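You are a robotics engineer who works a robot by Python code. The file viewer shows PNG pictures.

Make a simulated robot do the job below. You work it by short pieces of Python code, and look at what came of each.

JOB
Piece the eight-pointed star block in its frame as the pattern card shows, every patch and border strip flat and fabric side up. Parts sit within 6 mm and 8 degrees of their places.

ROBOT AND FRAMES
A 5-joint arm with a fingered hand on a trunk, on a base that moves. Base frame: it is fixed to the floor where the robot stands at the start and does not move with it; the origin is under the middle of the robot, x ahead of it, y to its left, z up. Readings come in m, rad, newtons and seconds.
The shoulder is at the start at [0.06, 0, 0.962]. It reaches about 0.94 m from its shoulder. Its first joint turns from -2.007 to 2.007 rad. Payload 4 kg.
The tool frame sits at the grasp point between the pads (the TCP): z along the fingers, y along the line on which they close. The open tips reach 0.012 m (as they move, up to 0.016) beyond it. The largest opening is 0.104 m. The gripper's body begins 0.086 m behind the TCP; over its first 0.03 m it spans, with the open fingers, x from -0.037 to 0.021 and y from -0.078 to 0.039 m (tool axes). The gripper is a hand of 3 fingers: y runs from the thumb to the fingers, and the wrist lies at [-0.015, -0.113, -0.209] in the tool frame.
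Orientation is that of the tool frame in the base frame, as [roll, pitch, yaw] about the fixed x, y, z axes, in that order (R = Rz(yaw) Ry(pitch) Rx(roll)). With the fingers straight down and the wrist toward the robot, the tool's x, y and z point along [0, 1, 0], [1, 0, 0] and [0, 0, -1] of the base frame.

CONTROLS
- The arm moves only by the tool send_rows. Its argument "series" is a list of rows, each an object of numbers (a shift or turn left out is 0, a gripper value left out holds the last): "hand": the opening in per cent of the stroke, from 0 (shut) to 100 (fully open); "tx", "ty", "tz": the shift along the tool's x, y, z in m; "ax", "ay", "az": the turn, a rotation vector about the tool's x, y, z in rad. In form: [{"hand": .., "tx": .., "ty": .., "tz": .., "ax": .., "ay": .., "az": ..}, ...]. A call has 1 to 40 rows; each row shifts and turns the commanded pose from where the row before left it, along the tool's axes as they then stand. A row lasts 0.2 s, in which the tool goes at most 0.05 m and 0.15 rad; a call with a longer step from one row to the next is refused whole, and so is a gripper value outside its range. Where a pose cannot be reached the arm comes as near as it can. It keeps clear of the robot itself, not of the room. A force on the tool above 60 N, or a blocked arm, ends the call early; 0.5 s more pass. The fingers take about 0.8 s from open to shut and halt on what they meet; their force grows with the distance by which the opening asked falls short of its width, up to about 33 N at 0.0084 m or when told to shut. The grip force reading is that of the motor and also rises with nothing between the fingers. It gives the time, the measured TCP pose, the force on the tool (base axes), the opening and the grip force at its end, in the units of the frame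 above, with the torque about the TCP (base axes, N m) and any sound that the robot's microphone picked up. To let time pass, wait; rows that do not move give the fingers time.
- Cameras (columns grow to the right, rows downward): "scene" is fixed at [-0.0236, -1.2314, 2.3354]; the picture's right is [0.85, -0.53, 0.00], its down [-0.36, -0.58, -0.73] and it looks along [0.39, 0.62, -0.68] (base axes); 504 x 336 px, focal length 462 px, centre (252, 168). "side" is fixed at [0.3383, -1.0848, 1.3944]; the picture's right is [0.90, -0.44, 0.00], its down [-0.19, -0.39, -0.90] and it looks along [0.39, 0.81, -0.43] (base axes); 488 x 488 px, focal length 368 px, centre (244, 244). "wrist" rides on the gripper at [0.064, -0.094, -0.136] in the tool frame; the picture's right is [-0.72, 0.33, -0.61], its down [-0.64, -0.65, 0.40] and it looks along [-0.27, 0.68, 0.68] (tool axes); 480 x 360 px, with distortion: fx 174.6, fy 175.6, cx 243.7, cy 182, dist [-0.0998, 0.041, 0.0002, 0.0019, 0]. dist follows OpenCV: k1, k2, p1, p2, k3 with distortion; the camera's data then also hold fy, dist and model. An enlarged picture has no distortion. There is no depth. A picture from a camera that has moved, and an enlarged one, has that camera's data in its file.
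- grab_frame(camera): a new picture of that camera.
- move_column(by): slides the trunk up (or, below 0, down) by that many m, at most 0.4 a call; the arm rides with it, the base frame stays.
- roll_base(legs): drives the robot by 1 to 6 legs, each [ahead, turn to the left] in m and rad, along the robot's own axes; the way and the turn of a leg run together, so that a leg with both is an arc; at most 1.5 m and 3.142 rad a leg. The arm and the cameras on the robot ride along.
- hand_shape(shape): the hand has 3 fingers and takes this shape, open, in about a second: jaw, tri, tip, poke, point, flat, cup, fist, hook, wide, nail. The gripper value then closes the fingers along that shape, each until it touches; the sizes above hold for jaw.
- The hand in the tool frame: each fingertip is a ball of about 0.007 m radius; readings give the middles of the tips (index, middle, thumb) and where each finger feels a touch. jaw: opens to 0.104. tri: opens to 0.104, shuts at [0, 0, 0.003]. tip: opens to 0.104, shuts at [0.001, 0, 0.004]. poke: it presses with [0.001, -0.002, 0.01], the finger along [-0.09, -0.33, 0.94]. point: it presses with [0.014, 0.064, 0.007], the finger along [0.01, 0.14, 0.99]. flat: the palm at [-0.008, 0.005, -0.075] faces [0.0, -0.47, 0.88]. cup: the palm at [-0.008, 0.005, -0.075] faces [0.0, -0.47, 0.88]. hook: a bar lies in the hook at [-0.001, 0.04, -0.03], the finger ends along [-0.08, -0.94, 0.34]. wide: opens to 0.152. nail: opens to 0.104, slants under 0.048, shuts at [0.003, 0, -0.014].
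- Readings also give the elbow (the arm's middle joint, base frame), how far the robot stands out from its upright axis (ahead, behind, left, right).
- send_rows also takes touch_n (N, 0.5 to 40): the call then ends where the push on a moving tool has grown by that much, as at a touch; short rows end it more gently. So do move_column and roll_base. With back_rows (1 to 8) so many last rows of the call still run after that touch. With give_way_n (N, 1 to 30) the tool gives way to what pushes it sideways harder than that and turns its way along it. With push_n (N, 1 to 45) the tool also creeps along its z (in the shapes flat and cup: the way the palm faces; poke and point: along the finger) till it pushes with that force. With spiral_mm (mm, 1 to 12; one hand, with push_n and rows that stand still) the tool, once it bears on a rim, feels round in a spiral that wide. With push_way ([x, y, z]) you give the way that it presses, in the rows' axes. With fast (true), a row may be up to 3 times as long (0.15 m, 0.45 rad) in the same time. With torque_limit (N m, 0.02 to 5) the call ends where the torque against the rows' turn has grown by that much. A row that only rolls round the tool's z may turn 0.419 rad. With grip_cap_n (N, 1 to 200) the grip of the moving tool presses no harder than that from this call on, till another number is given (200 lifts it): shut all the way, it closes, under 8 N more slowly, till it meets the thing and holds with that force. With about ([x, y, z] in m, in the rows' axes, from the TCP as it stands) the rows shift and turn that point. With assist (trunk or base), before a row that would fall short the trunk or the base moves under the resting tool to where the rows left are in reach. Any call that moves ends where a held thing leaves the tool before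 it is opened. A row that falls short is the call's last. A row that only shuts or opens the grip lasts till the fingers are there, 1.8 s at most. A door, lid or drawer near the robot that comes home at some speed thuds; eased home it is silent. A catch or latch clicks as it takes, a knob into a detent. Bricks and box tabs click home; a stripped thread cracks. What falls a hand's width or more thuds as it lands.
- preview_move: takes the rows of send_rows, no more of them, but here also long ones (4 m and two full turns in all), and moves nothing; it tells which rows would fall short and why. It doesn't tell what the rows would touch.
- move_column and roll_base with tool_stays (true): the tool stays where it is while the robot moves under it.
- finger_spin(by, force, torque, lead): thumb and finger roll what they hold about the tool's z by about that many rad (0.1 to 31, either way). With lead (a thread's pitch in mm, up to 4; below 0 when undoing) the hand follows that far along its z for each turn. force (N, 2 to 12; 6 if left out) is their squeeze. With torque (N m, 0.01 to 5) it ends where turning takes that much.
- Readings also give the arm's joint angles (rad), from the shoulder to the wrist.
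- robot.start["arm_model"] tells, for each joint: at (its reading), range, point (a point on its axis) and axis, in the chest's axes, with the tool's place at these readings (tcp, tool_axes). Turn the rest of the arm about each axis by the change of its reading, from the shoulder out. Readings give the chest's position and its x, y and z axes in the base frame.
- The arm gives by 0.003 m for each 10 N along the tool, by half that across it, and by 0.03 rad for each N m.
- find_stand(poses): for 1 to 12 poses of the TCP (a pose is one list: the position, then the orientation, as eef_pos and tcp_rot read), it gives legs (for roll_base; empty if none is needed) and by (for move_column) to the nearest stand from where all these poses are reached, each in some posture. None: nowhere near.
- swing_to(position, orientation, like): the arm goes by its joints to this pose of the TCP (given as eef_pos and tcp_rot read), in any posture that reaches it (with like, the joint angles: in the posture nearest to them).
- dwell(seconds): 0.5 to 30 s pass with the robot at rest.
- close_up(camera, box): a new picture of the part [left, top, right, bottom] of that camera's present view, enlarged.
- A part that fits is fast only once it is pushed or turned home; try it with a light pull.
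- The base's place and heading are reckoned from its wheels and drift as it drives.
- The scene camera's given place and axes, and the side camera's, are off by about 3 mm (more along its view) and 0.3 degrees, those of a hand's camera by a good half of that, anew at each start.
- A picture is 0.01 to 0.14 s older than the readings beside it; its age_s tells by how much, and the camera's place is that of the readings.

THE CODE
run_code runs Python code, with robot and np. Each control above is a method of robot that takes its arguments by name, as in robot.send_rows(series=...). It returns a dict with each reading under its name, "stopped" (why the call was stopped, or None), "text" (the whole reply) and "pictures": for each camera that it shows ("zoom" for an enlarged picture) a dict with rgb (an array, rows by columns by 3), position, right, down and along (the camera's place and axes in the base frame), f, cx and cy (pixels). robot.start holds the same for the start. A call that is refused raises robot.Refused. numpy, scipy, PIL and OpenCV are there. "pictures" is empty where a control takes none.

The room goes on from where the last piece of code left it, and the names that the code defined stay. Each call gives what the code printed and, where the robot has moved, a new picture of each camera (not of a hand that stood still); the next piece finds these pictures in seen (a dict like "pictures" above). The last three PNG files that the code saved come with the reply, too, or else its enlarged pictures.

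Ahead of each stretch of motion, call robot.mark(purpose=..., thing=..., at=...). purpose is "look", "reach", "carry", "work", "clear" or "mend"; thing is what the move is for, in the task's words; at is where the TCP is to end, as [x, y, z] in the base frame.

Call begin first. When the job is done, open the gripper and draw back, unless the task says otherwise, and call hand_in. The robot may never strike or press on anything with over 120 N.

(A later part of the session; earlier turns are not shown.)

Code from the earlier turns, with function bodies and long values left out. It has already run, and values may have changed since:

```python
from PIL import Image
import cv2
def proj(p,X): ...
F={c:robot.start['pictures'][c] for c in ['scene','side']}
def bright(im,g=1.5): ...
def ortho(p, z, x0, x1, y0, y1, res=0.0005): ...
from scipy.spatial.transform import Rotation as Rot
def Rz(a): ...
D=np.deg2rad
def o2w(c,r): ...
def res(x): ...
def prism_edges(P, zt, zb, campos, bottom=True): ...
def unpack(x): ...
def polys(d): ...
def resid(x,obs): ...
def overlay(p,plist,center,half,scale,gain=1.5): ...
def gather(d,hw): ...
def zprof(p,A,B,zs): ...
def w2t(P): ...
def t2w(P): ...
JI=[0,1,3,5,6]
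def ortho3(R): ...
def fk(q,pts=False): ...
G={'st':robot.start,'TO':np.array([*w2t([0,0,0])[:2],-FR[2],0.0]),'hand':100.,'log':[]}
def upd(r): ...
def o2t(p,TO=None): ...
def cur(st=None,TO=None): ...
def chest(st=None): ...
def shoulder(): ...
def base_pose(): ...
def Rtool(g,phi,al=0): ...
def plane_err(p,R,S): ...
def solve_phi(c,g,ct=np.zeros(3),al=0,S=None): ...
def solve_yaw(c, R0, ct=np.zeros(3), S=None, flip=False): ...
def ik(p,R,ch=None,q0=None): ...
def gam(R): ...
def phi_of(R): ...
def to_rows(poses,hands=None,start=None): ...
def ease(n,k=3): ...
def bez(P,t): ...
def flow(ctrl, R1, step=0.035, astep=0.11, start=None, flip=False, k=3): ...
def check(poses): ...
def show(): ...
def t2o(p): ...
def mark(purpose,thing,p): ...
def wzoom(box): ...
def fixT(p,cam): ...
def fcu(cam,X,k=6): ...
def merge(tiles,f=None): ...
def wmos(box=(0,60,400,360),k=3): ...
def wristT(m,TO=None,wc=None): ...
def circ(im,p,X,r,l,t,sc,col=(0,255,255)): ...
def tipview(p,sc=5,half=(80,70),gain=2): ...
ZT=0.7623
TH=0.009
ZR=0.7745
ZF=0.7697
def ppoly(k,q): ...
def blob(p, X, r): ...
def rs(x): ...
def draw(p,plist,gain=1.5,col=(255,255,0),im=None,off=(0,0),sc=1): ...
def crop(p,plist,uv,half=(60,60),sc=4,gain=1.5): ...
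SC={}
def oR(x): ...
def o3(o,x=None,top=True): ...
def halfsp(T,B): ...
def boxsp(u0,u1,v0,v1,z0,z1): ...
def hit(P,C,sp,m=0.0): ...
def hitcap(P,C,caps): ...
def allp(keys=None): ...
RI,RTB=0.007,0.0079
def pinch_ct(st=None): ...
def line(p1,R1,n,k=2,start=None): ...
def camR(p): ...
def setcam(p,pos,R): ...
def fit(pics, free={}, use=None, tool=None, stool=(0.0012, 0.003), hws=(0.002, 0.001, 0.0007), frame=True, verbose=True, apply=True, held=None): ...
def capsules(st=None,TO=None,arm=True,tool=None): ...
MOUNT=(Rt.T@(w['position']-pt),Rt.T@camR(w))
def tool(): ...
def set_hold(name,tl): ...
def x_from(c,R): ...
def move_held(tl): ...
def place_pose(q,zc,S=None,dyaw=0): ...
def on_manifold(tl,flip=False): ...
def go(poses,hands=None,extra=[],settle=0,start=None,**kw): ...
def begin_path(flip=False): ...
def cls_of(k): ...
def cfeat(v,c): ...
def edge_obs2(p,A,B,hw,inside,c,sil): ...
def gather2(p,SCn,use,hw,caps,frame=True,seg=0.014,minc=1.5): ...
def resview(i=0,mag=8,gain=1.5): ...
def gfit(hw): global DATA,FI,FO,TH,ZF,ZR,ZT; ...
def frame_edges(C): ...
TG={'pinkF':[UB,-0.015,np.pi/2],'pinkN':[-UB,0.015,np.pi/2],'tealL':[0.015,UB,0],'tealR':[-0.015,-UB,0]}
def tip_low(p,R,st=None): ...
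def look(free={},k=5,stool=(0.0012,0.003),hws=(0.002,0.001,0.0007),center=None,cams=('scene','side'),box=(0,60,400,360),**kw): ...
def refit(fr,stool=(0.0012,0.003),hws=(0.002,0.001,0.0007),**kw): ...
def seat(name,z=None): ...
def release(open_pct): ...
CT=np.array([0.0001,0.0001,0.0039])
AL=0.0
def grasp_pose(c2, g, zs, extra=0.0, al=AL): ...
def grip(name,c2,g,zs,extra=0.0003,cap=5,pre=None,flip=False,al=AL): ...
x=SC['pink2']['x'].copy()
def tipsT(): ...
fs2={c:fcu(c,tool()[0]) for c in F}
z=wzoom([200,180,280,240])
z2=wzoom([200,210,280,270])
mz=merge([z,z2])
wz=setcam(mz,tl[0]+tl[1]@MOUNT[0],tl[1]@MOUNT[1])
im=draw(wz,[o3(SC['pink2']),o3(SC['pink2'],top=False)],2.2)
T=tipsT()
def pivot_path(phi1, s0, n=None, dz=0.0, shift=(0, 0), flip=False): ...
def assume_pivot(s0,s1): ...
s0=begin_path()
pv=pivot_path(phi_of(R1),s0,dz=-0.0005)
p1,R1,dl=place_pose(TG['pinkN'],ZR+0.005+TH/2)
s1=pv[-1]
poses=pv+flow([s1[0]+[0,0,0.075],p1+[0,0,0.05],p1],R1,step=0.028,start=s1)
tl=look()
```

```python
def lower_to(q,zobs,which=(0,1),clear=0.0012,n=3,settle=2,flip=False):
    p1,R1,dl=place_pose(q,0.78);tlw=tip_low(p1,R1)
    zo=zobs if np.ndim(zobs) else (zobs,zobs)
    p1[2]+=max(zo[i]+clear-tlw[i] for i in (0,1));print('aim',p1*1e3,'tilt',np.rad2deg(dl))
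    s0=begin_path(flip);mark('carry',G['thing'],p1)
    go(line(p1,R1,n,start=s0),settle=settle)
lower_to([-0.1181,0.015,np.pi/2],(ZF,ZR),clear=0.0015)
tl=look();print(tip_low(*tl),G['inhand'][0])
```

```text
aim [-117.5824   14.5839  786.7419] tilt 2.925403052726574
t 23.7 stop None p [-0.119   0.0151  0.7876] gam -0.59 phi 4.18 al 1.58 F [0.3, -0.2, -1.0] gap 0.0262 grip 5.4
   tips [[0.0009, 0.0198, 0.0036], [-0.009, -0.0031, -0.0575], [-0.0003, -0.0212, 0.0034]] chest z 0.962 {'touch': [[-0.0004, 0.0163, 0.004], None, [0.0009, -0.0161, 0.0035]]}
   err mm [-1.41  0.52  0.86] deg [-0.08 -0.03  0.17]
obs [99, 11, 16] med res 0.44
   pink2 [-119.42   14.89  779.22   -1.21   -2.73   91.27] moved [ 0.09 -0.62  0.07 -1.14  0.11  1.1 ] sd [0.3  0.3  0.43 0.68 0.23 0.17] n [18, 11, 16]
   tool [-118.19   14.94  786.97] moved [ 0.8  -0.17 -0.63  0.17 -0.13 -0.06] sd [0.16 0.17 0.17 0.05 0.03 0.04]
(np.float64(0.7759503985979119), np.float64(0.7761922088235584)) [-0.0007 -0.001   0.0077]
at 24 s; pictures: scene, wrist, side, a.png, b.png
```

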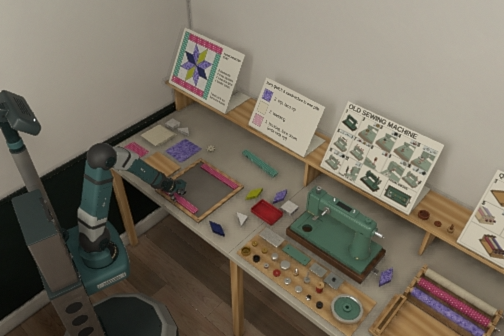

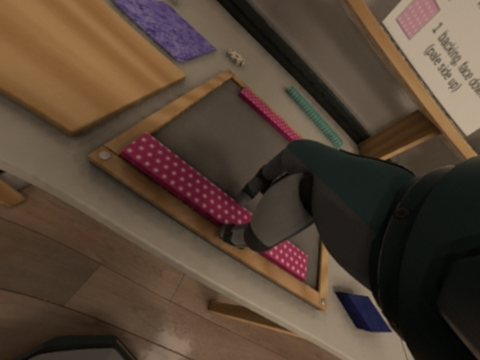

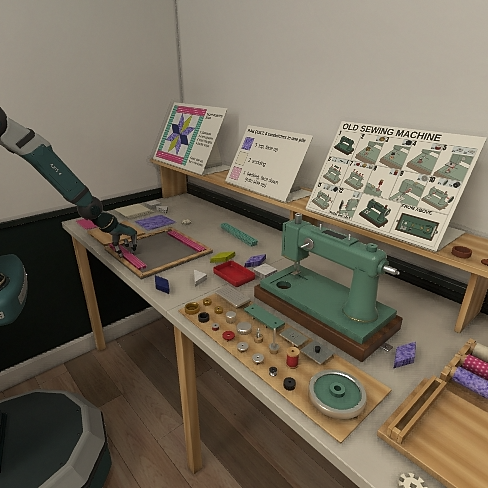

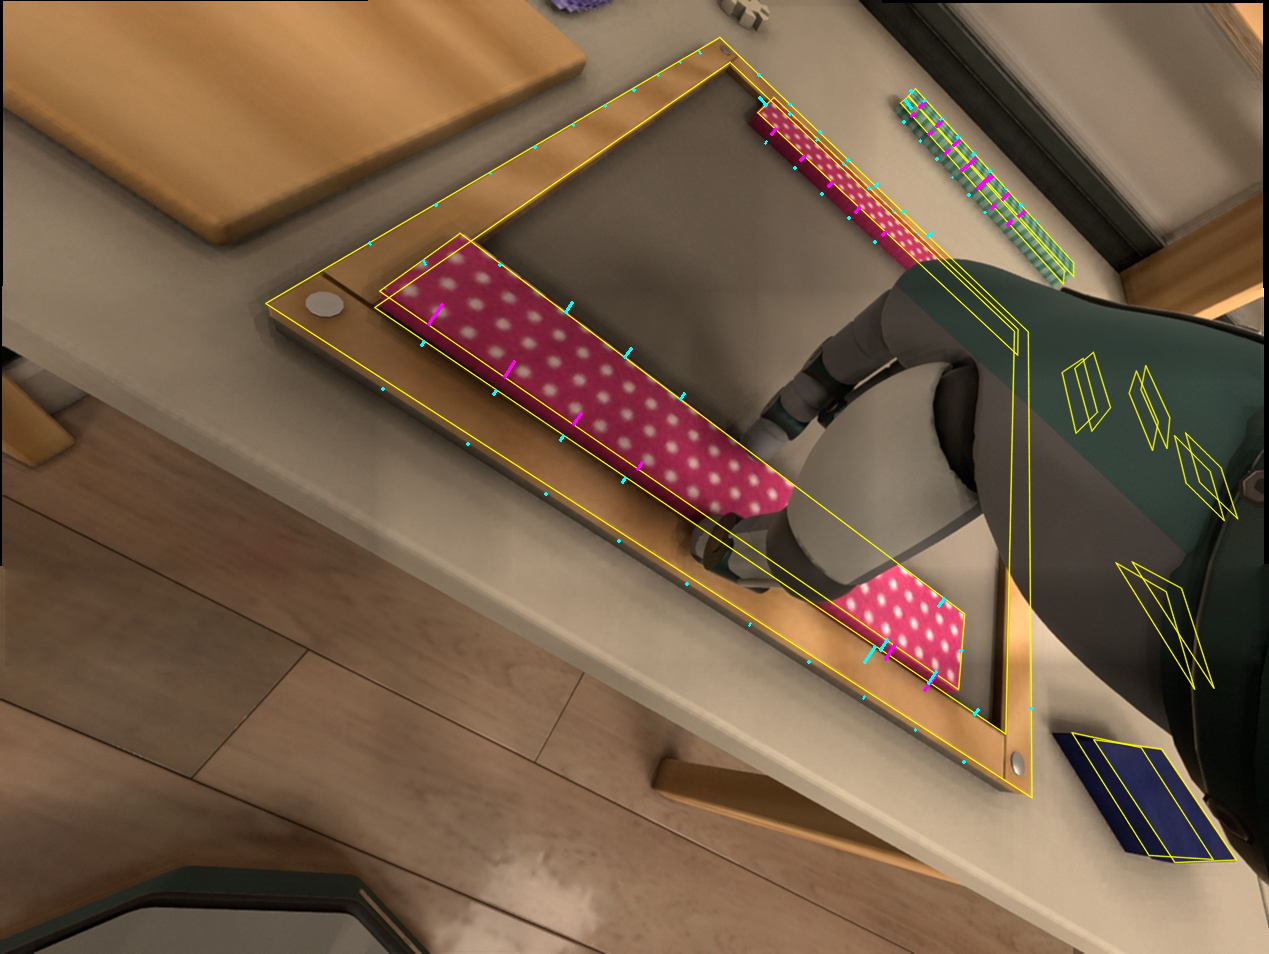

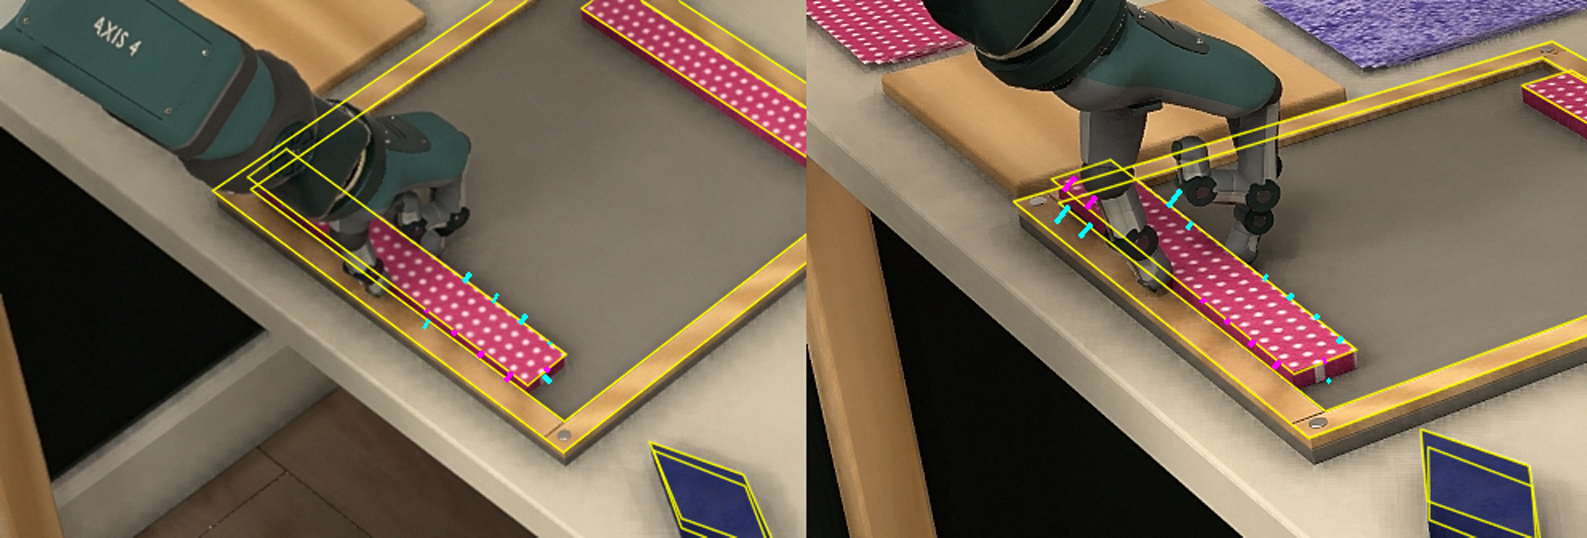

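```python
def wz_at(X,k=6):
    w=G['cams'][0];u=(proj(w,X)[0]-[w['cx'],w['cy']])/w['f'];r2=u@u;u=u*(1-0.0998*r2+0.041*r2*r2)*174.6+[243.7,182]
    W,H=480/k,360/k;l=np.clip(u[0]-W/2,0,480-W);t=np.clip(u[1]-H/2,0,360-H)
    z=wzoom([l,t,l+W,t+H]);tl=tool();z=setcam(z,tl[0]+tl[1]@MOUNT[0],tl[1]@MOUNT[1]);z['cam']='wrist';return z
def big(p,PL,sc=2,gain=1.8):
    im=cv2.resize(bright(p['rgb'],gain),None,fx=sc,fy=sc,interpolation=cv2.INTER_CUBIC);return draw(p,PL,im=im,sc=sc)
SC['pink2']['x']=np.array([-0.1182,0.015,0.7787,0,D(-2.3),D(90)])
tl=refit({'pink2':[0.002,0.002,0.0015,0.005,0.02,0.02]},hws=(0.0015,0.001,0.0007))
PL=allp()+[o3(SC['pink2'],top=False)]
a=wz_at([-0.118,0.125,0.785]);b=wz_at([-0.118,-0.095,0.775])
Image.fromarray(big(a,PL,3)).save('a.png');Image.fromarray(big(b,PL,3)).save('b.png')
c=fcu('side',[-0.118,0.015,0.78],6);Image.fromarray(crop(c,PL,(244,244),(150,120),5)).save('c.png')
```

```text
obs [99, 12, 15] med res 0.43
   pink2 [-118.78   15.05  778.87   -0.21   -2.52   90.91] moved [-0.58  0.05  0.17 -0.21 -0.22  0.91] sd [0.35 0.32 0.47 0.28 0.25 0.2 ] n [18, 12, 15]
   tool [-118.15   14.92  787.01] moved [ 0.84 -0.18 -0.59  0.17 -0.13 -0.06] sd [0.15 0.17 0.18 0.05 0.03 0.04]
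at 24 s; pictures: a.png, b.png, c.png
```

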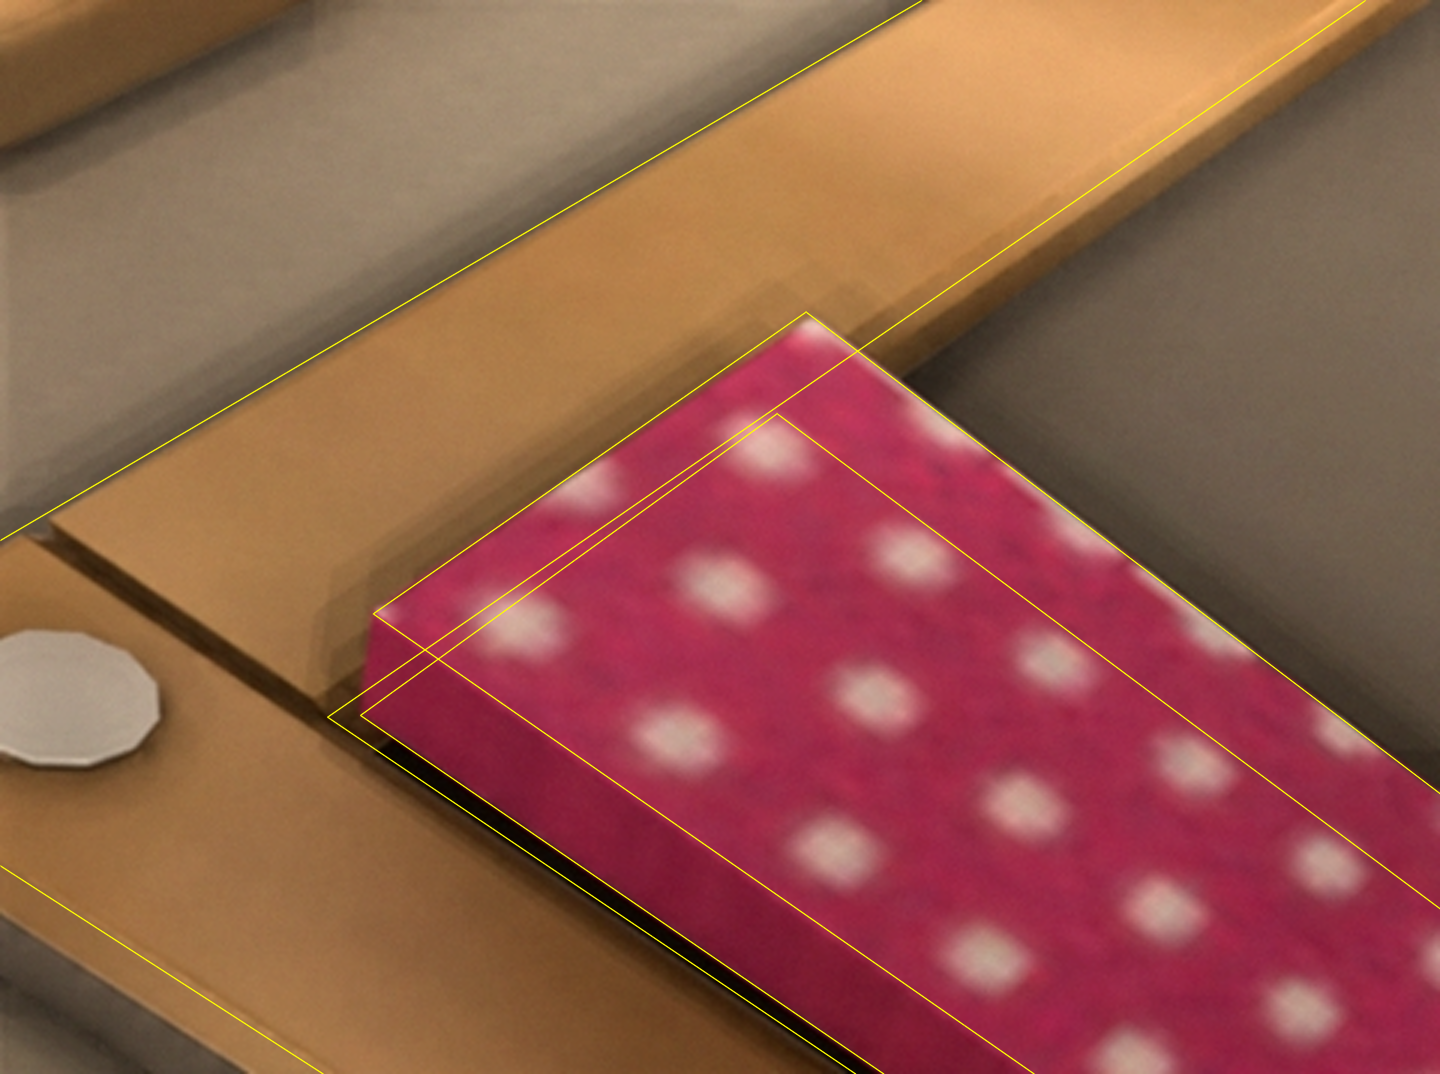

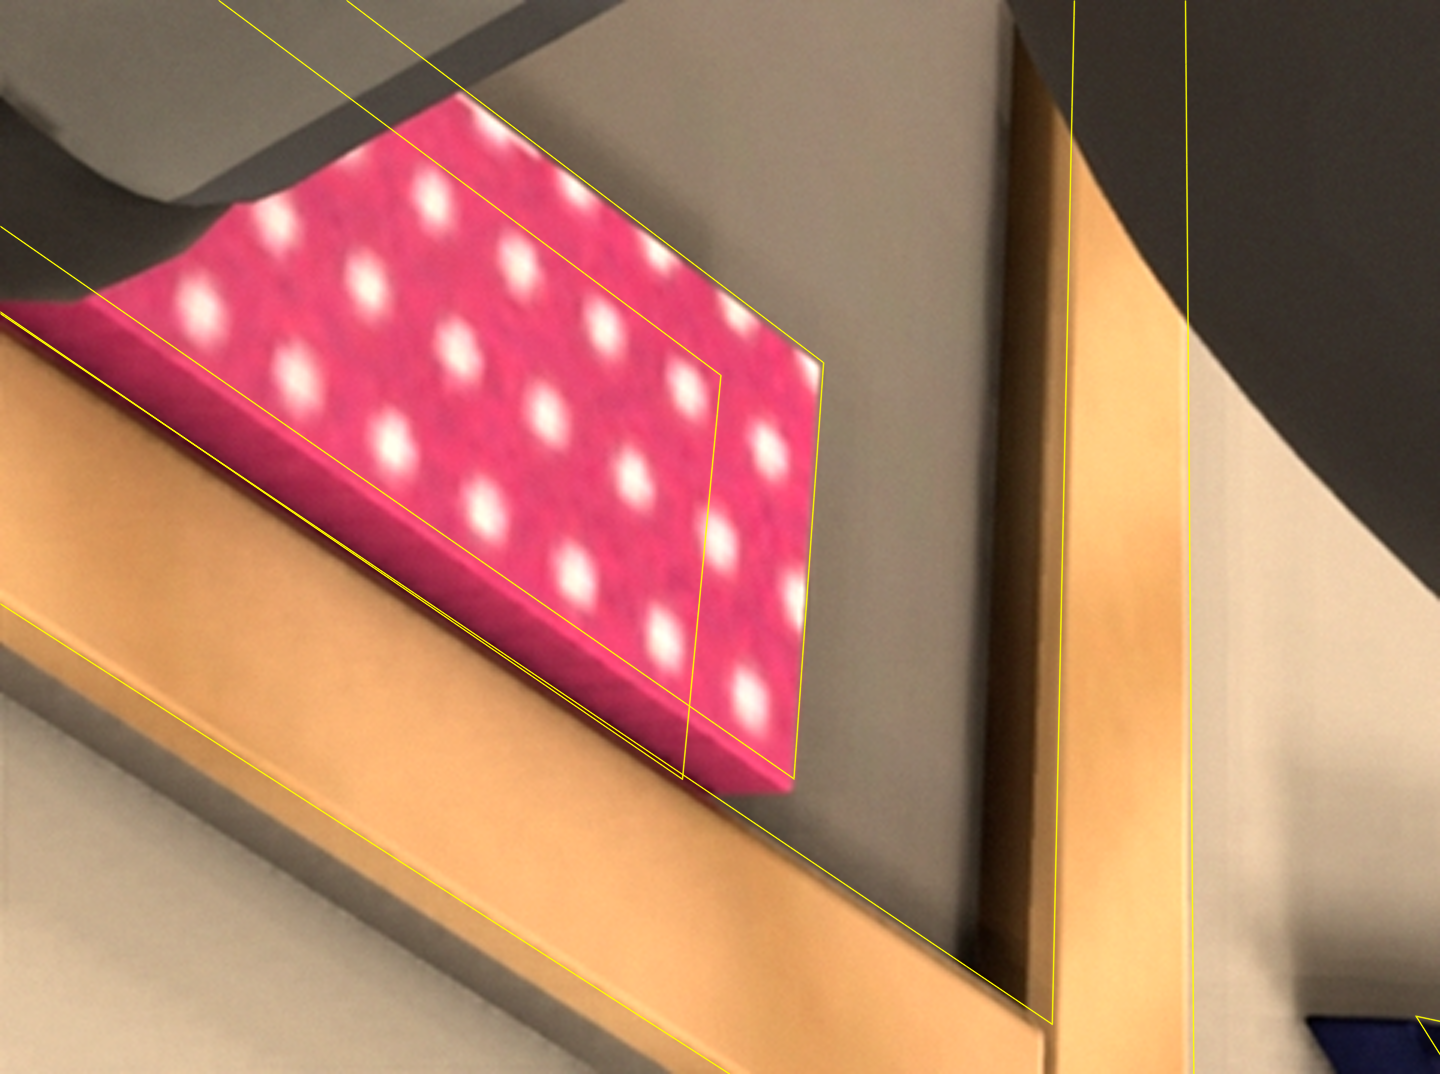

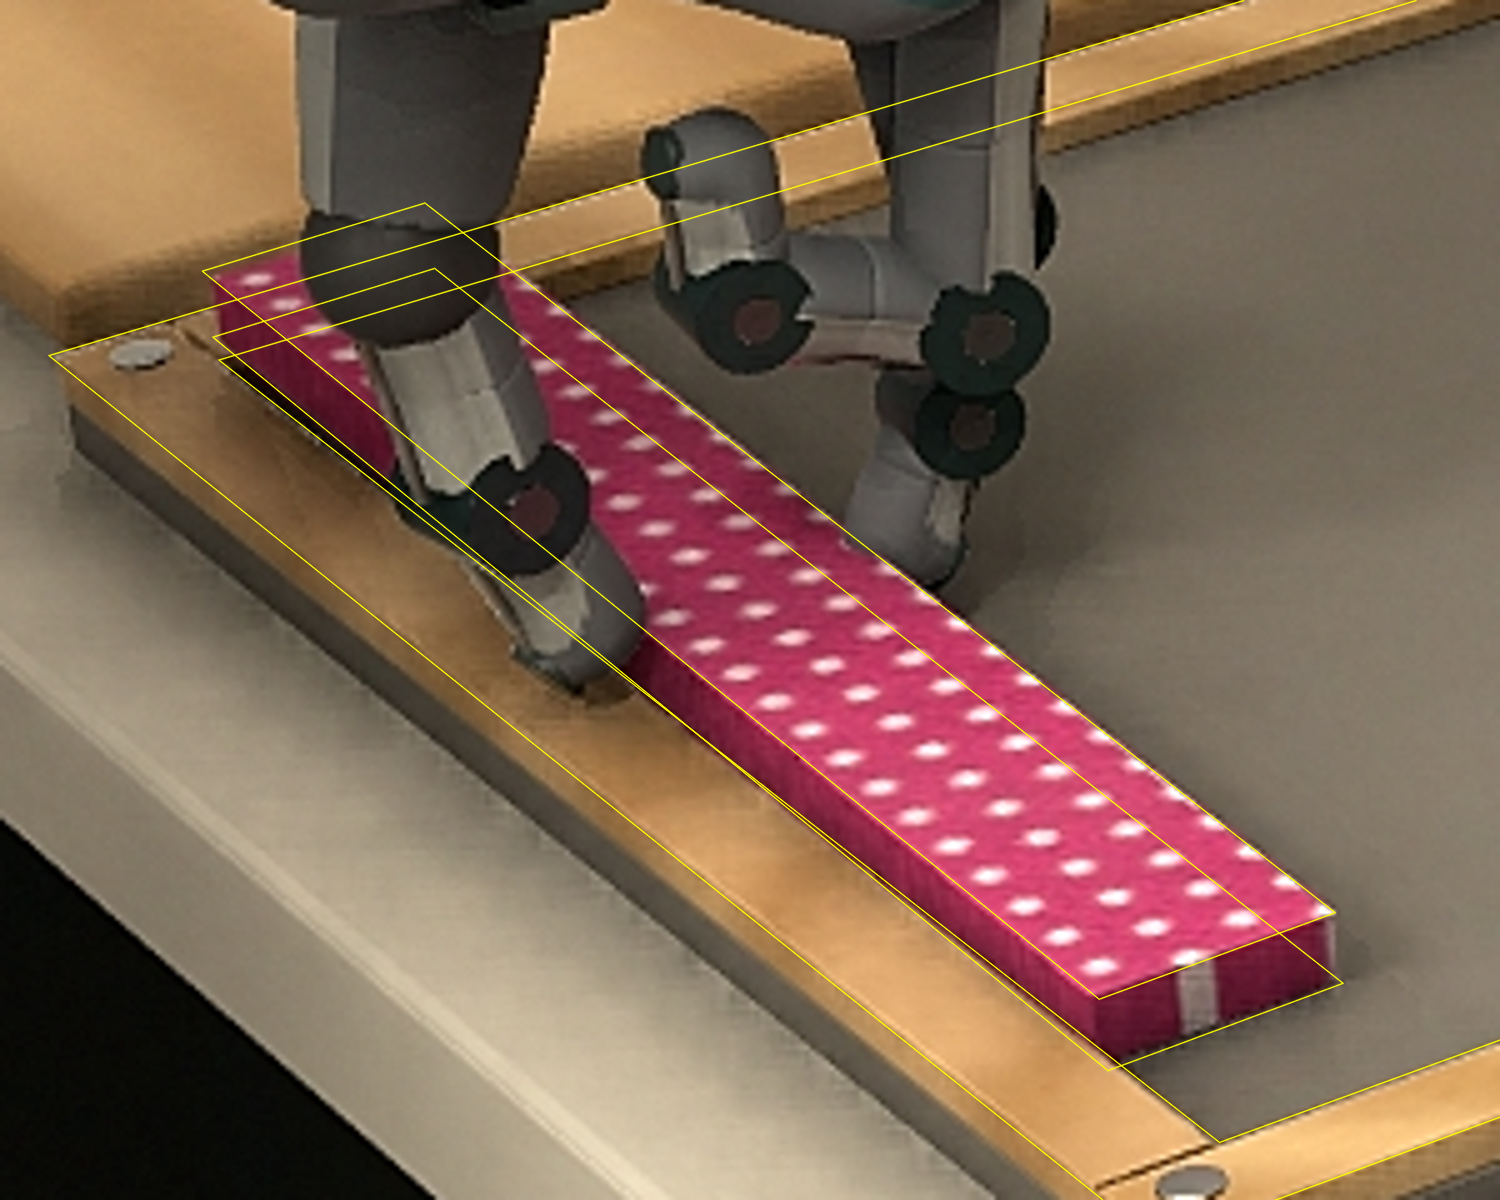

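```python
SC['pink2']['x']=np.array([-0.1175,0.015,0.7787,0,0,D(90.2)])
mark('carry','pink border strip',tool()[0]+[0.001,0,0])
upd(robot.send_rows(series=[{'ty':0.001},{'ty':0.0},{'hand':40}]));show();seat('pink2');G['tool']=None
tl=look({'pink2':[0.002,0.002,0.001,0.02,0.01,0.02]},center=SC['pink2']['x'][:3])
c=fcu('side',[-0.118,0.015,0.78],6);Image.fromarray(crop(c,allp(),(244,244),(150,120),5)).save('c.png')
```

```text
t 25.3 stop None p [-0.1177  0.0145  0.7879] gam -0.66 phi 4.18 al 1.41 F [0.2, -0.3, 0.0] gap 0.0398 grip 0.0
   tips [[-0.0003, 0.0279, 0.0042], [-0.0079, -0.0036, -0.0476], [0.0001, -0.029, 0.0031]] chest z 0.962 {}
obs [96, 13, 17] med res 0.44
   pink2 [-117.71   16.09  773.86   -1.49   -0.22   90.17] moved [-0.21  1.09 -0.01 -1.49 -0.22 -0.04] sd [0.3  0.27 0.39 0.87 0.21 0.17] n [13, 13, 17]
   tool [-117.31   15.67  786.88] moved [ 0.39  1.13 -1.02  0.24  0.02  0.03] sd [0.15 0.18 0.17 0.05 0.03 0.04]
at 25 s; pictures: scene, wrist, side, a.png, b.png, c.png
```

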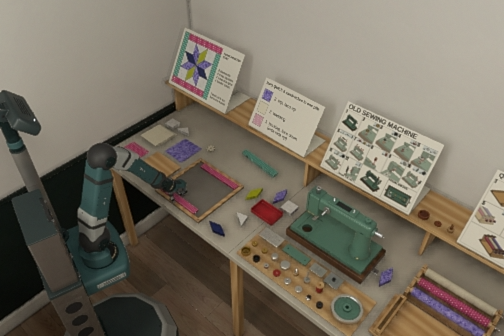

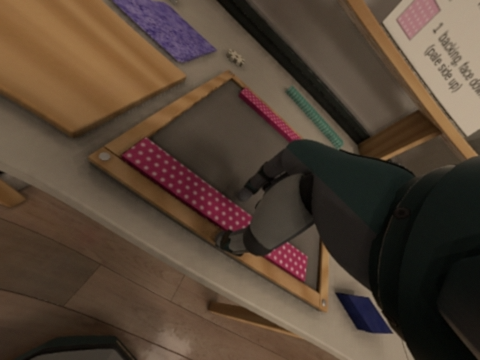

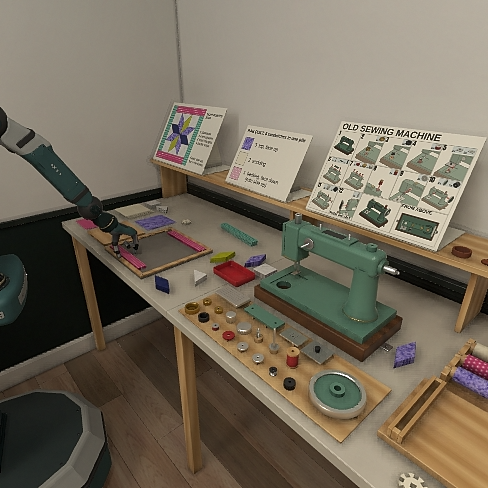

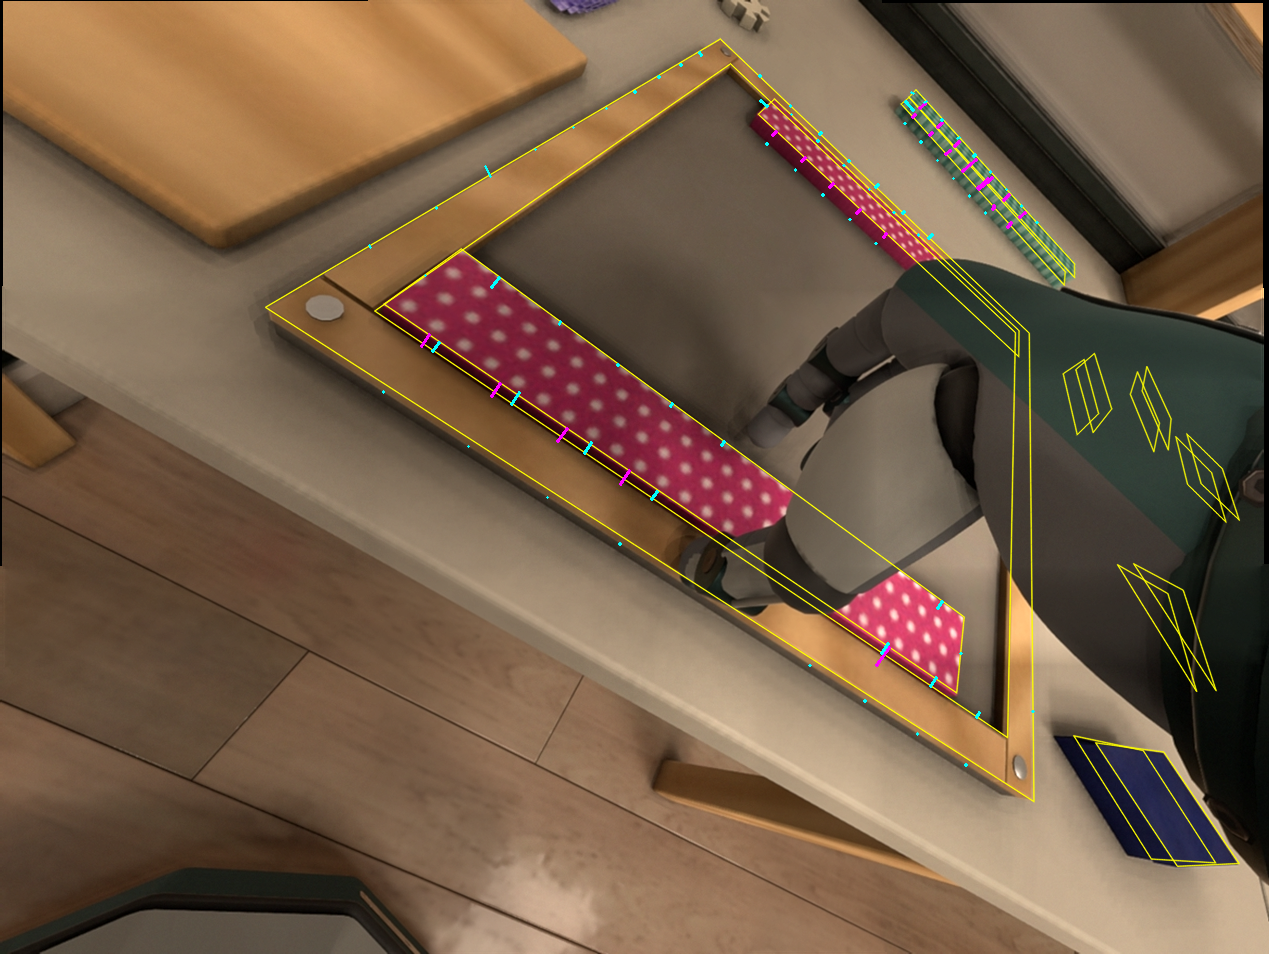

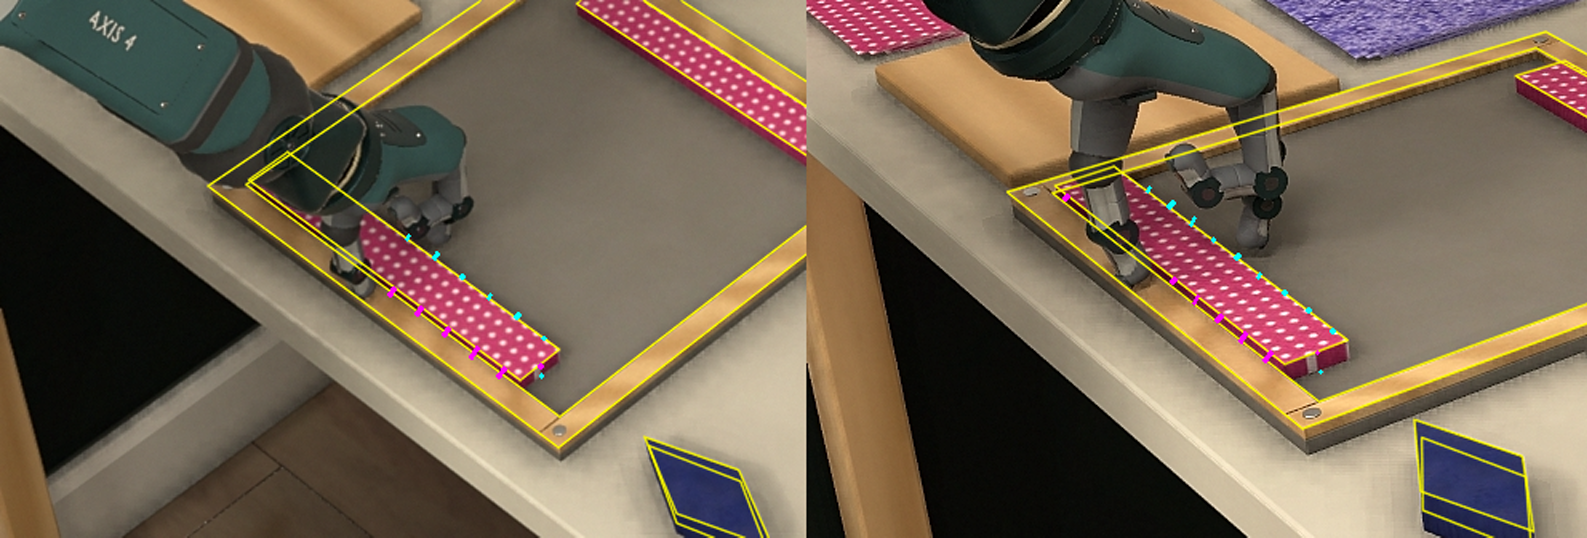

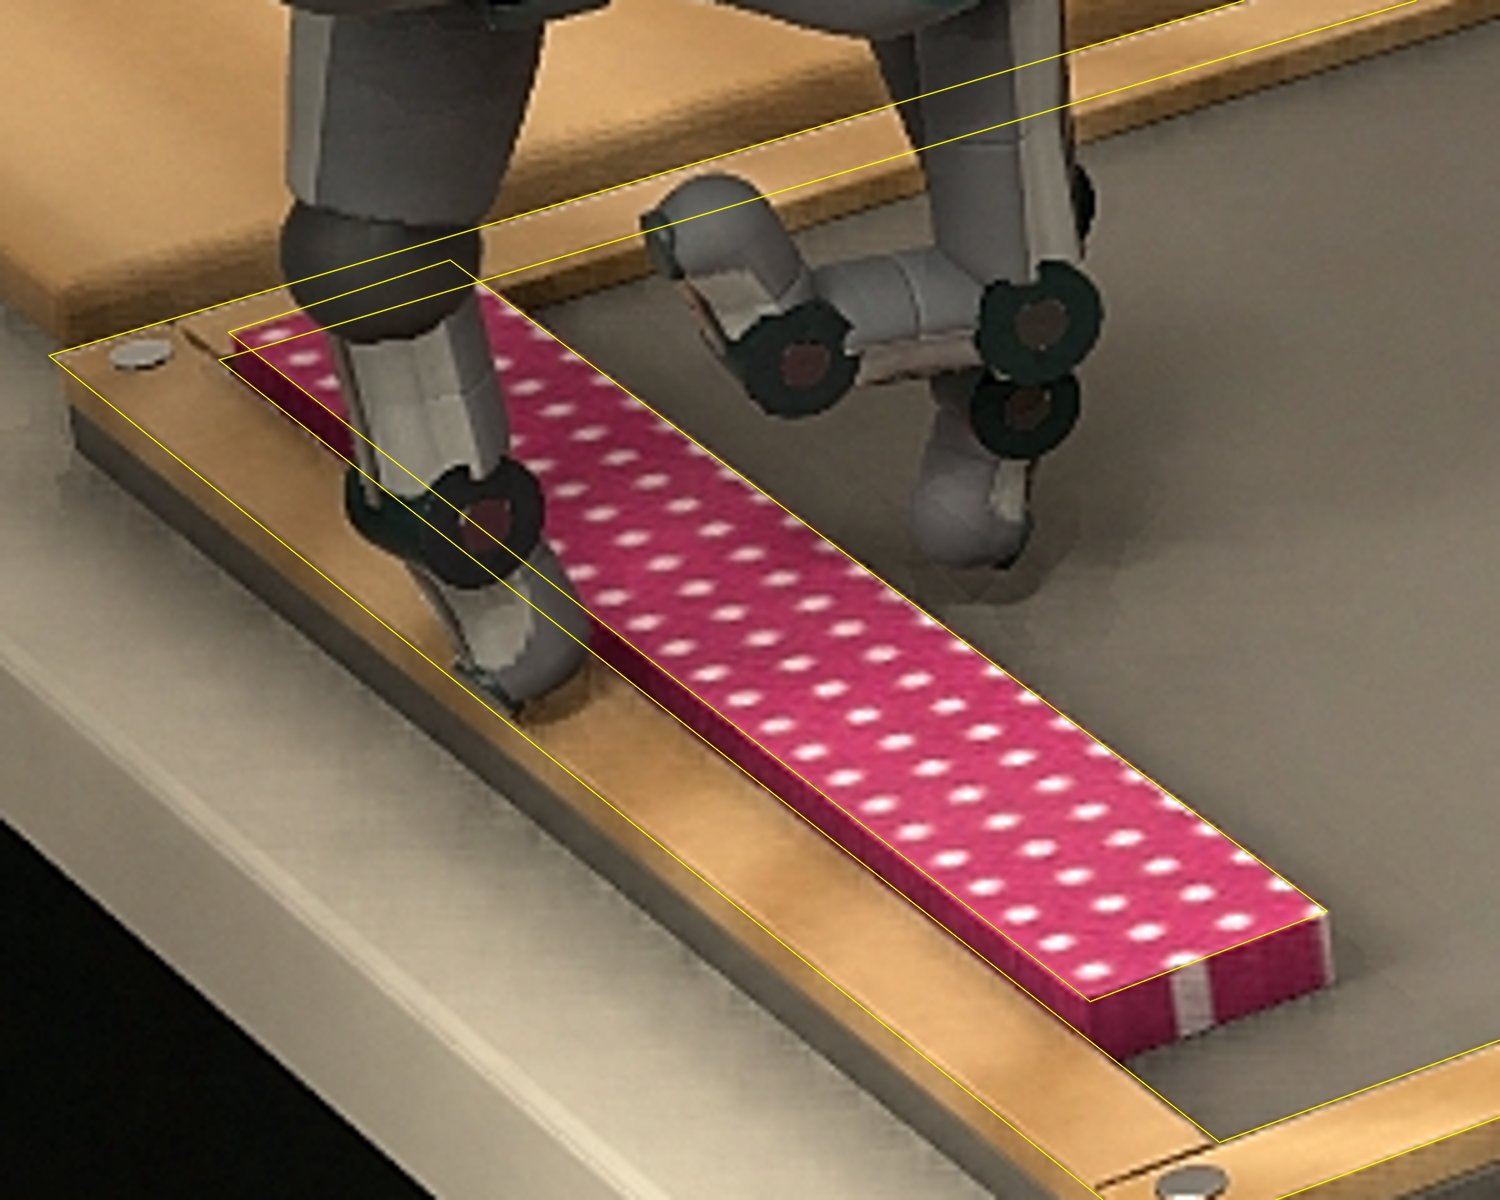

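```python
SC['pink2']['x'][2:5]=[ZF+TH/2,0,0]
s0=begin_path();p0,R0=s0
def at(c,R=None): return solve_yaw(np.array(c,float),R0 if R is None else R)
_,Rl,_=solve_phi(np.array([-0.13,0.016,0.782]),D(1.0))
ui=-0.1177+0.0151+RI   # index centre touching the strip
yi=0.0358;zt=ZF+0.0016+0.0111
poses=[at([p0[0]-0.004,0.016,p0[2]+0.001],Rl),at([ui+0.004-yi,0.016,p0[2]+0.001],Rl),at([ui+0.004-yi,0.016,zt+0.002],Rl),at([ui+0.003-yi,0.016,zt],Rl),at([ui-yi,0.016,zt],Rl),at([ui-0.0022-yi,0.016,zt],Rl)]
mark('work','near pink border strip',poses[-1][0])
go(poses,[50,55,55,55,55,55],settle=1)
tl=look({'pink2':[0.002,0.001,0,0,0,0.01]},center=SC['pink2']['x'][:3]);print(tipsT()*1e3)
```

```text
t 27.1 stop None p [-0.1351  0.0159  0.7825] gam 0.90 phi 3.38 al 0.09 F [1.7, -0.1, 0.1] gap 0.06 grip 0.0
   tips [[0.0007, 0.0364, 0.0038], [-0.0079, -0.0036, -0.0476], [-0.0002, -0.037, 0.0029]] chest z 0.962 {'touch': [[0.0, 0.0316, 0.0038], None, None]}
   err mm [-1.51 -0.13  0.7 ] deg [-0.06  0.09 -0.14]
obs [84, 12, 14] med res 0.45
   pink2 [-117.93   16.39  773.87    0.      0.     90.23] moved [-0.22  0.3   0.    0.    0.    0.06] sd [0.14 0.32 0.   0.   0.   0.11] n [8, 12, 14]
   tool [-133.39   15.68  780.94] moved [ 1.72 -0.19 -1.56  0.21 -0.01  0.14] sd [0.26 0.2  0.24 0.06 0.03 0.05]
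[[ -97.0181   17.2778  777.1438]
 [-136.7264    4.7541  827.9604]
 [-170.3874   14.9896  778.0878]]
at 27 s; pictures: scene, wrist, side, a.png, b.png
```

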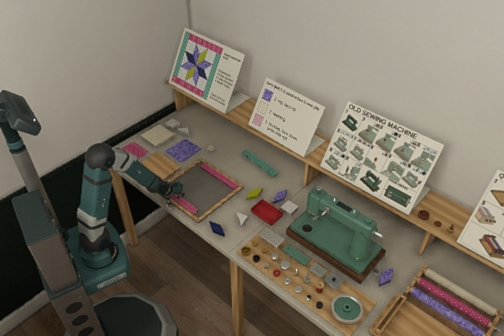

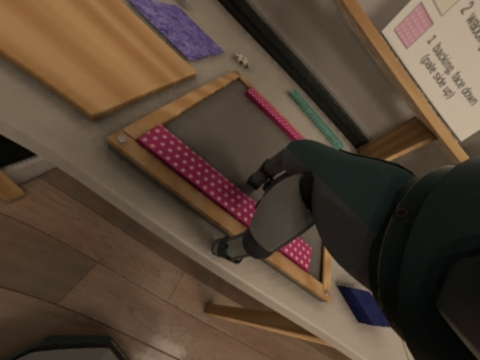

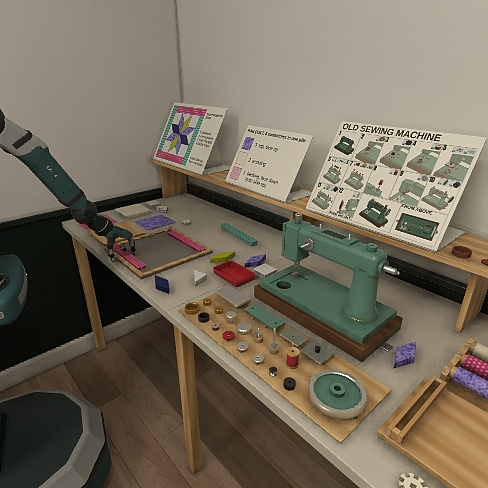

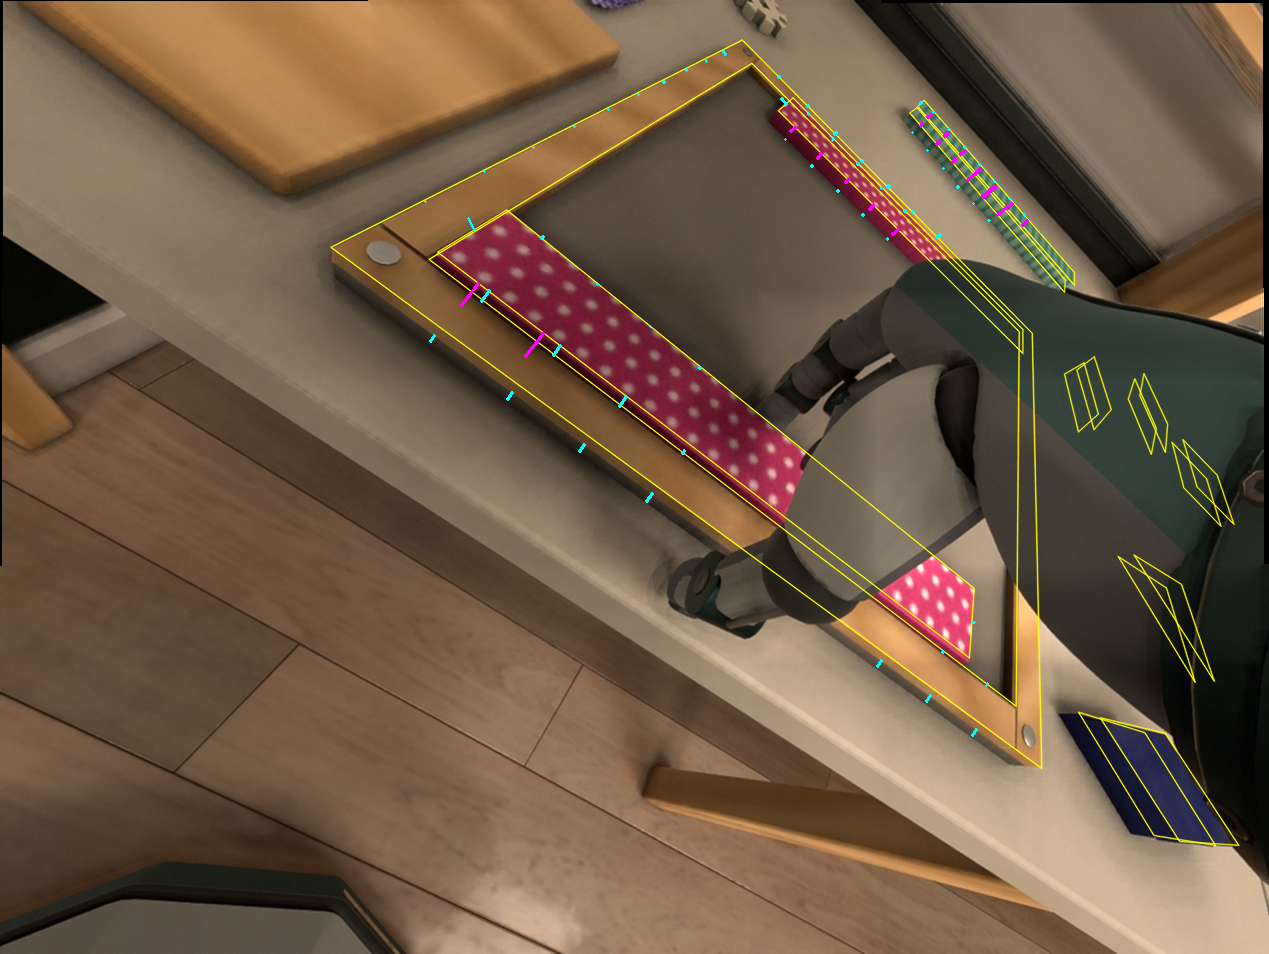

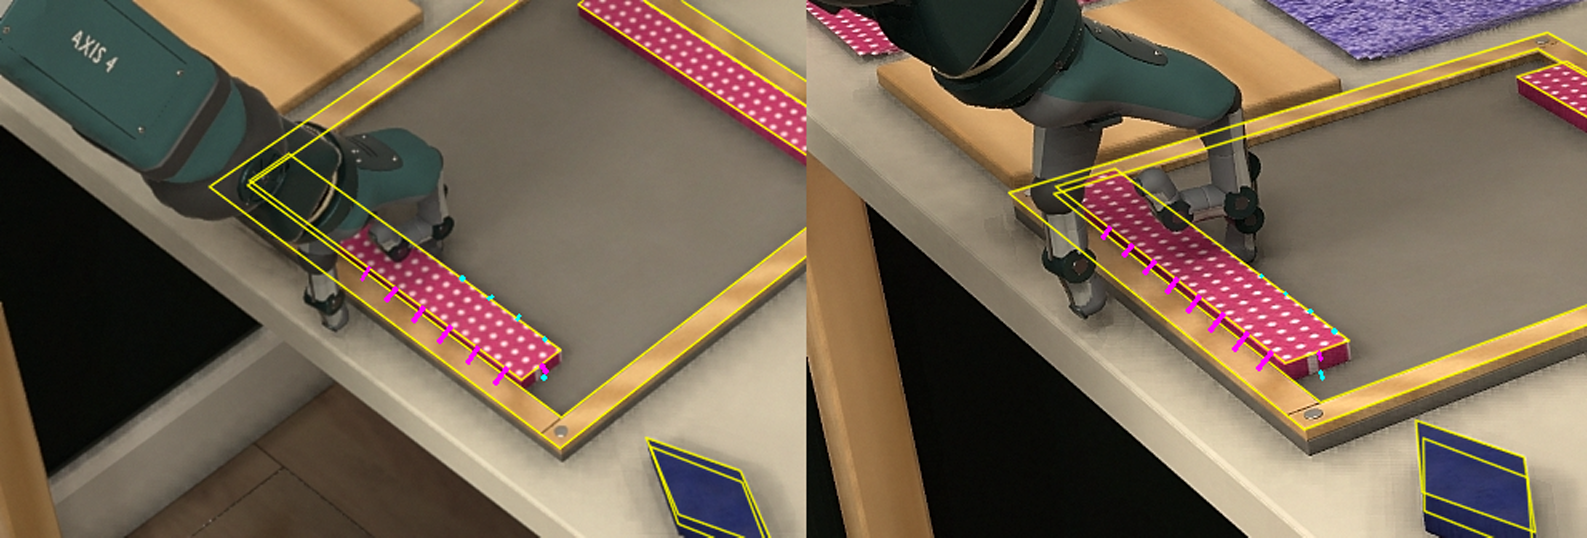

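```python
def orthoT(p,z,u0,u1,v0,v1,res,gain=1.8,grid=None):
    im=bright(ortho(p,z,u0,u1,v0,v1,res),gain)
    if grid:
        for u in np.arange(np.ceil(u0/grid)*grid,u1,grid):
            y=int(round((u1-u)/res-0.5));cv2.line(im,(0,y),(14,y),(255,255,0),1);cv2.putText(im,'%g'%round(u*1e3,1),(16,y+4),0,0.4,(255,255,0),1)
        for v in np.arange(np.ceil(v0/grid)*grid,v1,grid):
            x=int(round((v1-v)/res-0.5));cv2.line(im,(x,0),(x,14),(255,255,0),1);cv2.putText(im,'%g'%round(v*1e3,1),(x-10,26),0,0.4,(255,255,0),1)
    return im
zt=ZF+TH
a=wz_at([-0.118,0.12,zt]);b=wz_at([-0.118,-0.09,zt]);c=fcu('side',[-0.118,-0.09,zt],6);e=fcu('scene',[-0.118,-0.09,zt],6)
Image.fromarray(np.hstack([orthoT(a,zt,-0.145,-0.095,0.095,0.145,0.0000625,grid=0.005),orthoT(b,zt,-0.145,-0.095,-0.115,-0.065,0.0000625,grid=0.005)])).save('a.png')
Image.fromarray(np.hstack([orthoT(c,zt,-0.145,-0.095,-0.115,-0.065,0.0000625,grid=0.005),orthoT(e,zt,-0.145,-0.095,-0.115,-0.065,0.0000625,grid=0.005)])).save('b.png')
c=fcu('side',[0.118,-0.11,zt],6);e=fcu('scene',[0.118,-0.11,zt],6)
Image.fromarray(np.hstack([orthoT(c,zt,0.095,0.145,-0.145,-0.095,0.0000625,grid=0.005),orthoT(e,zt,0.095,0.145,-0.145,-0.095,0.0000625,grid=0.005)])).save('c.png')
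```

```text
at 27 s; pictures: a.png, b.png, c.png
```

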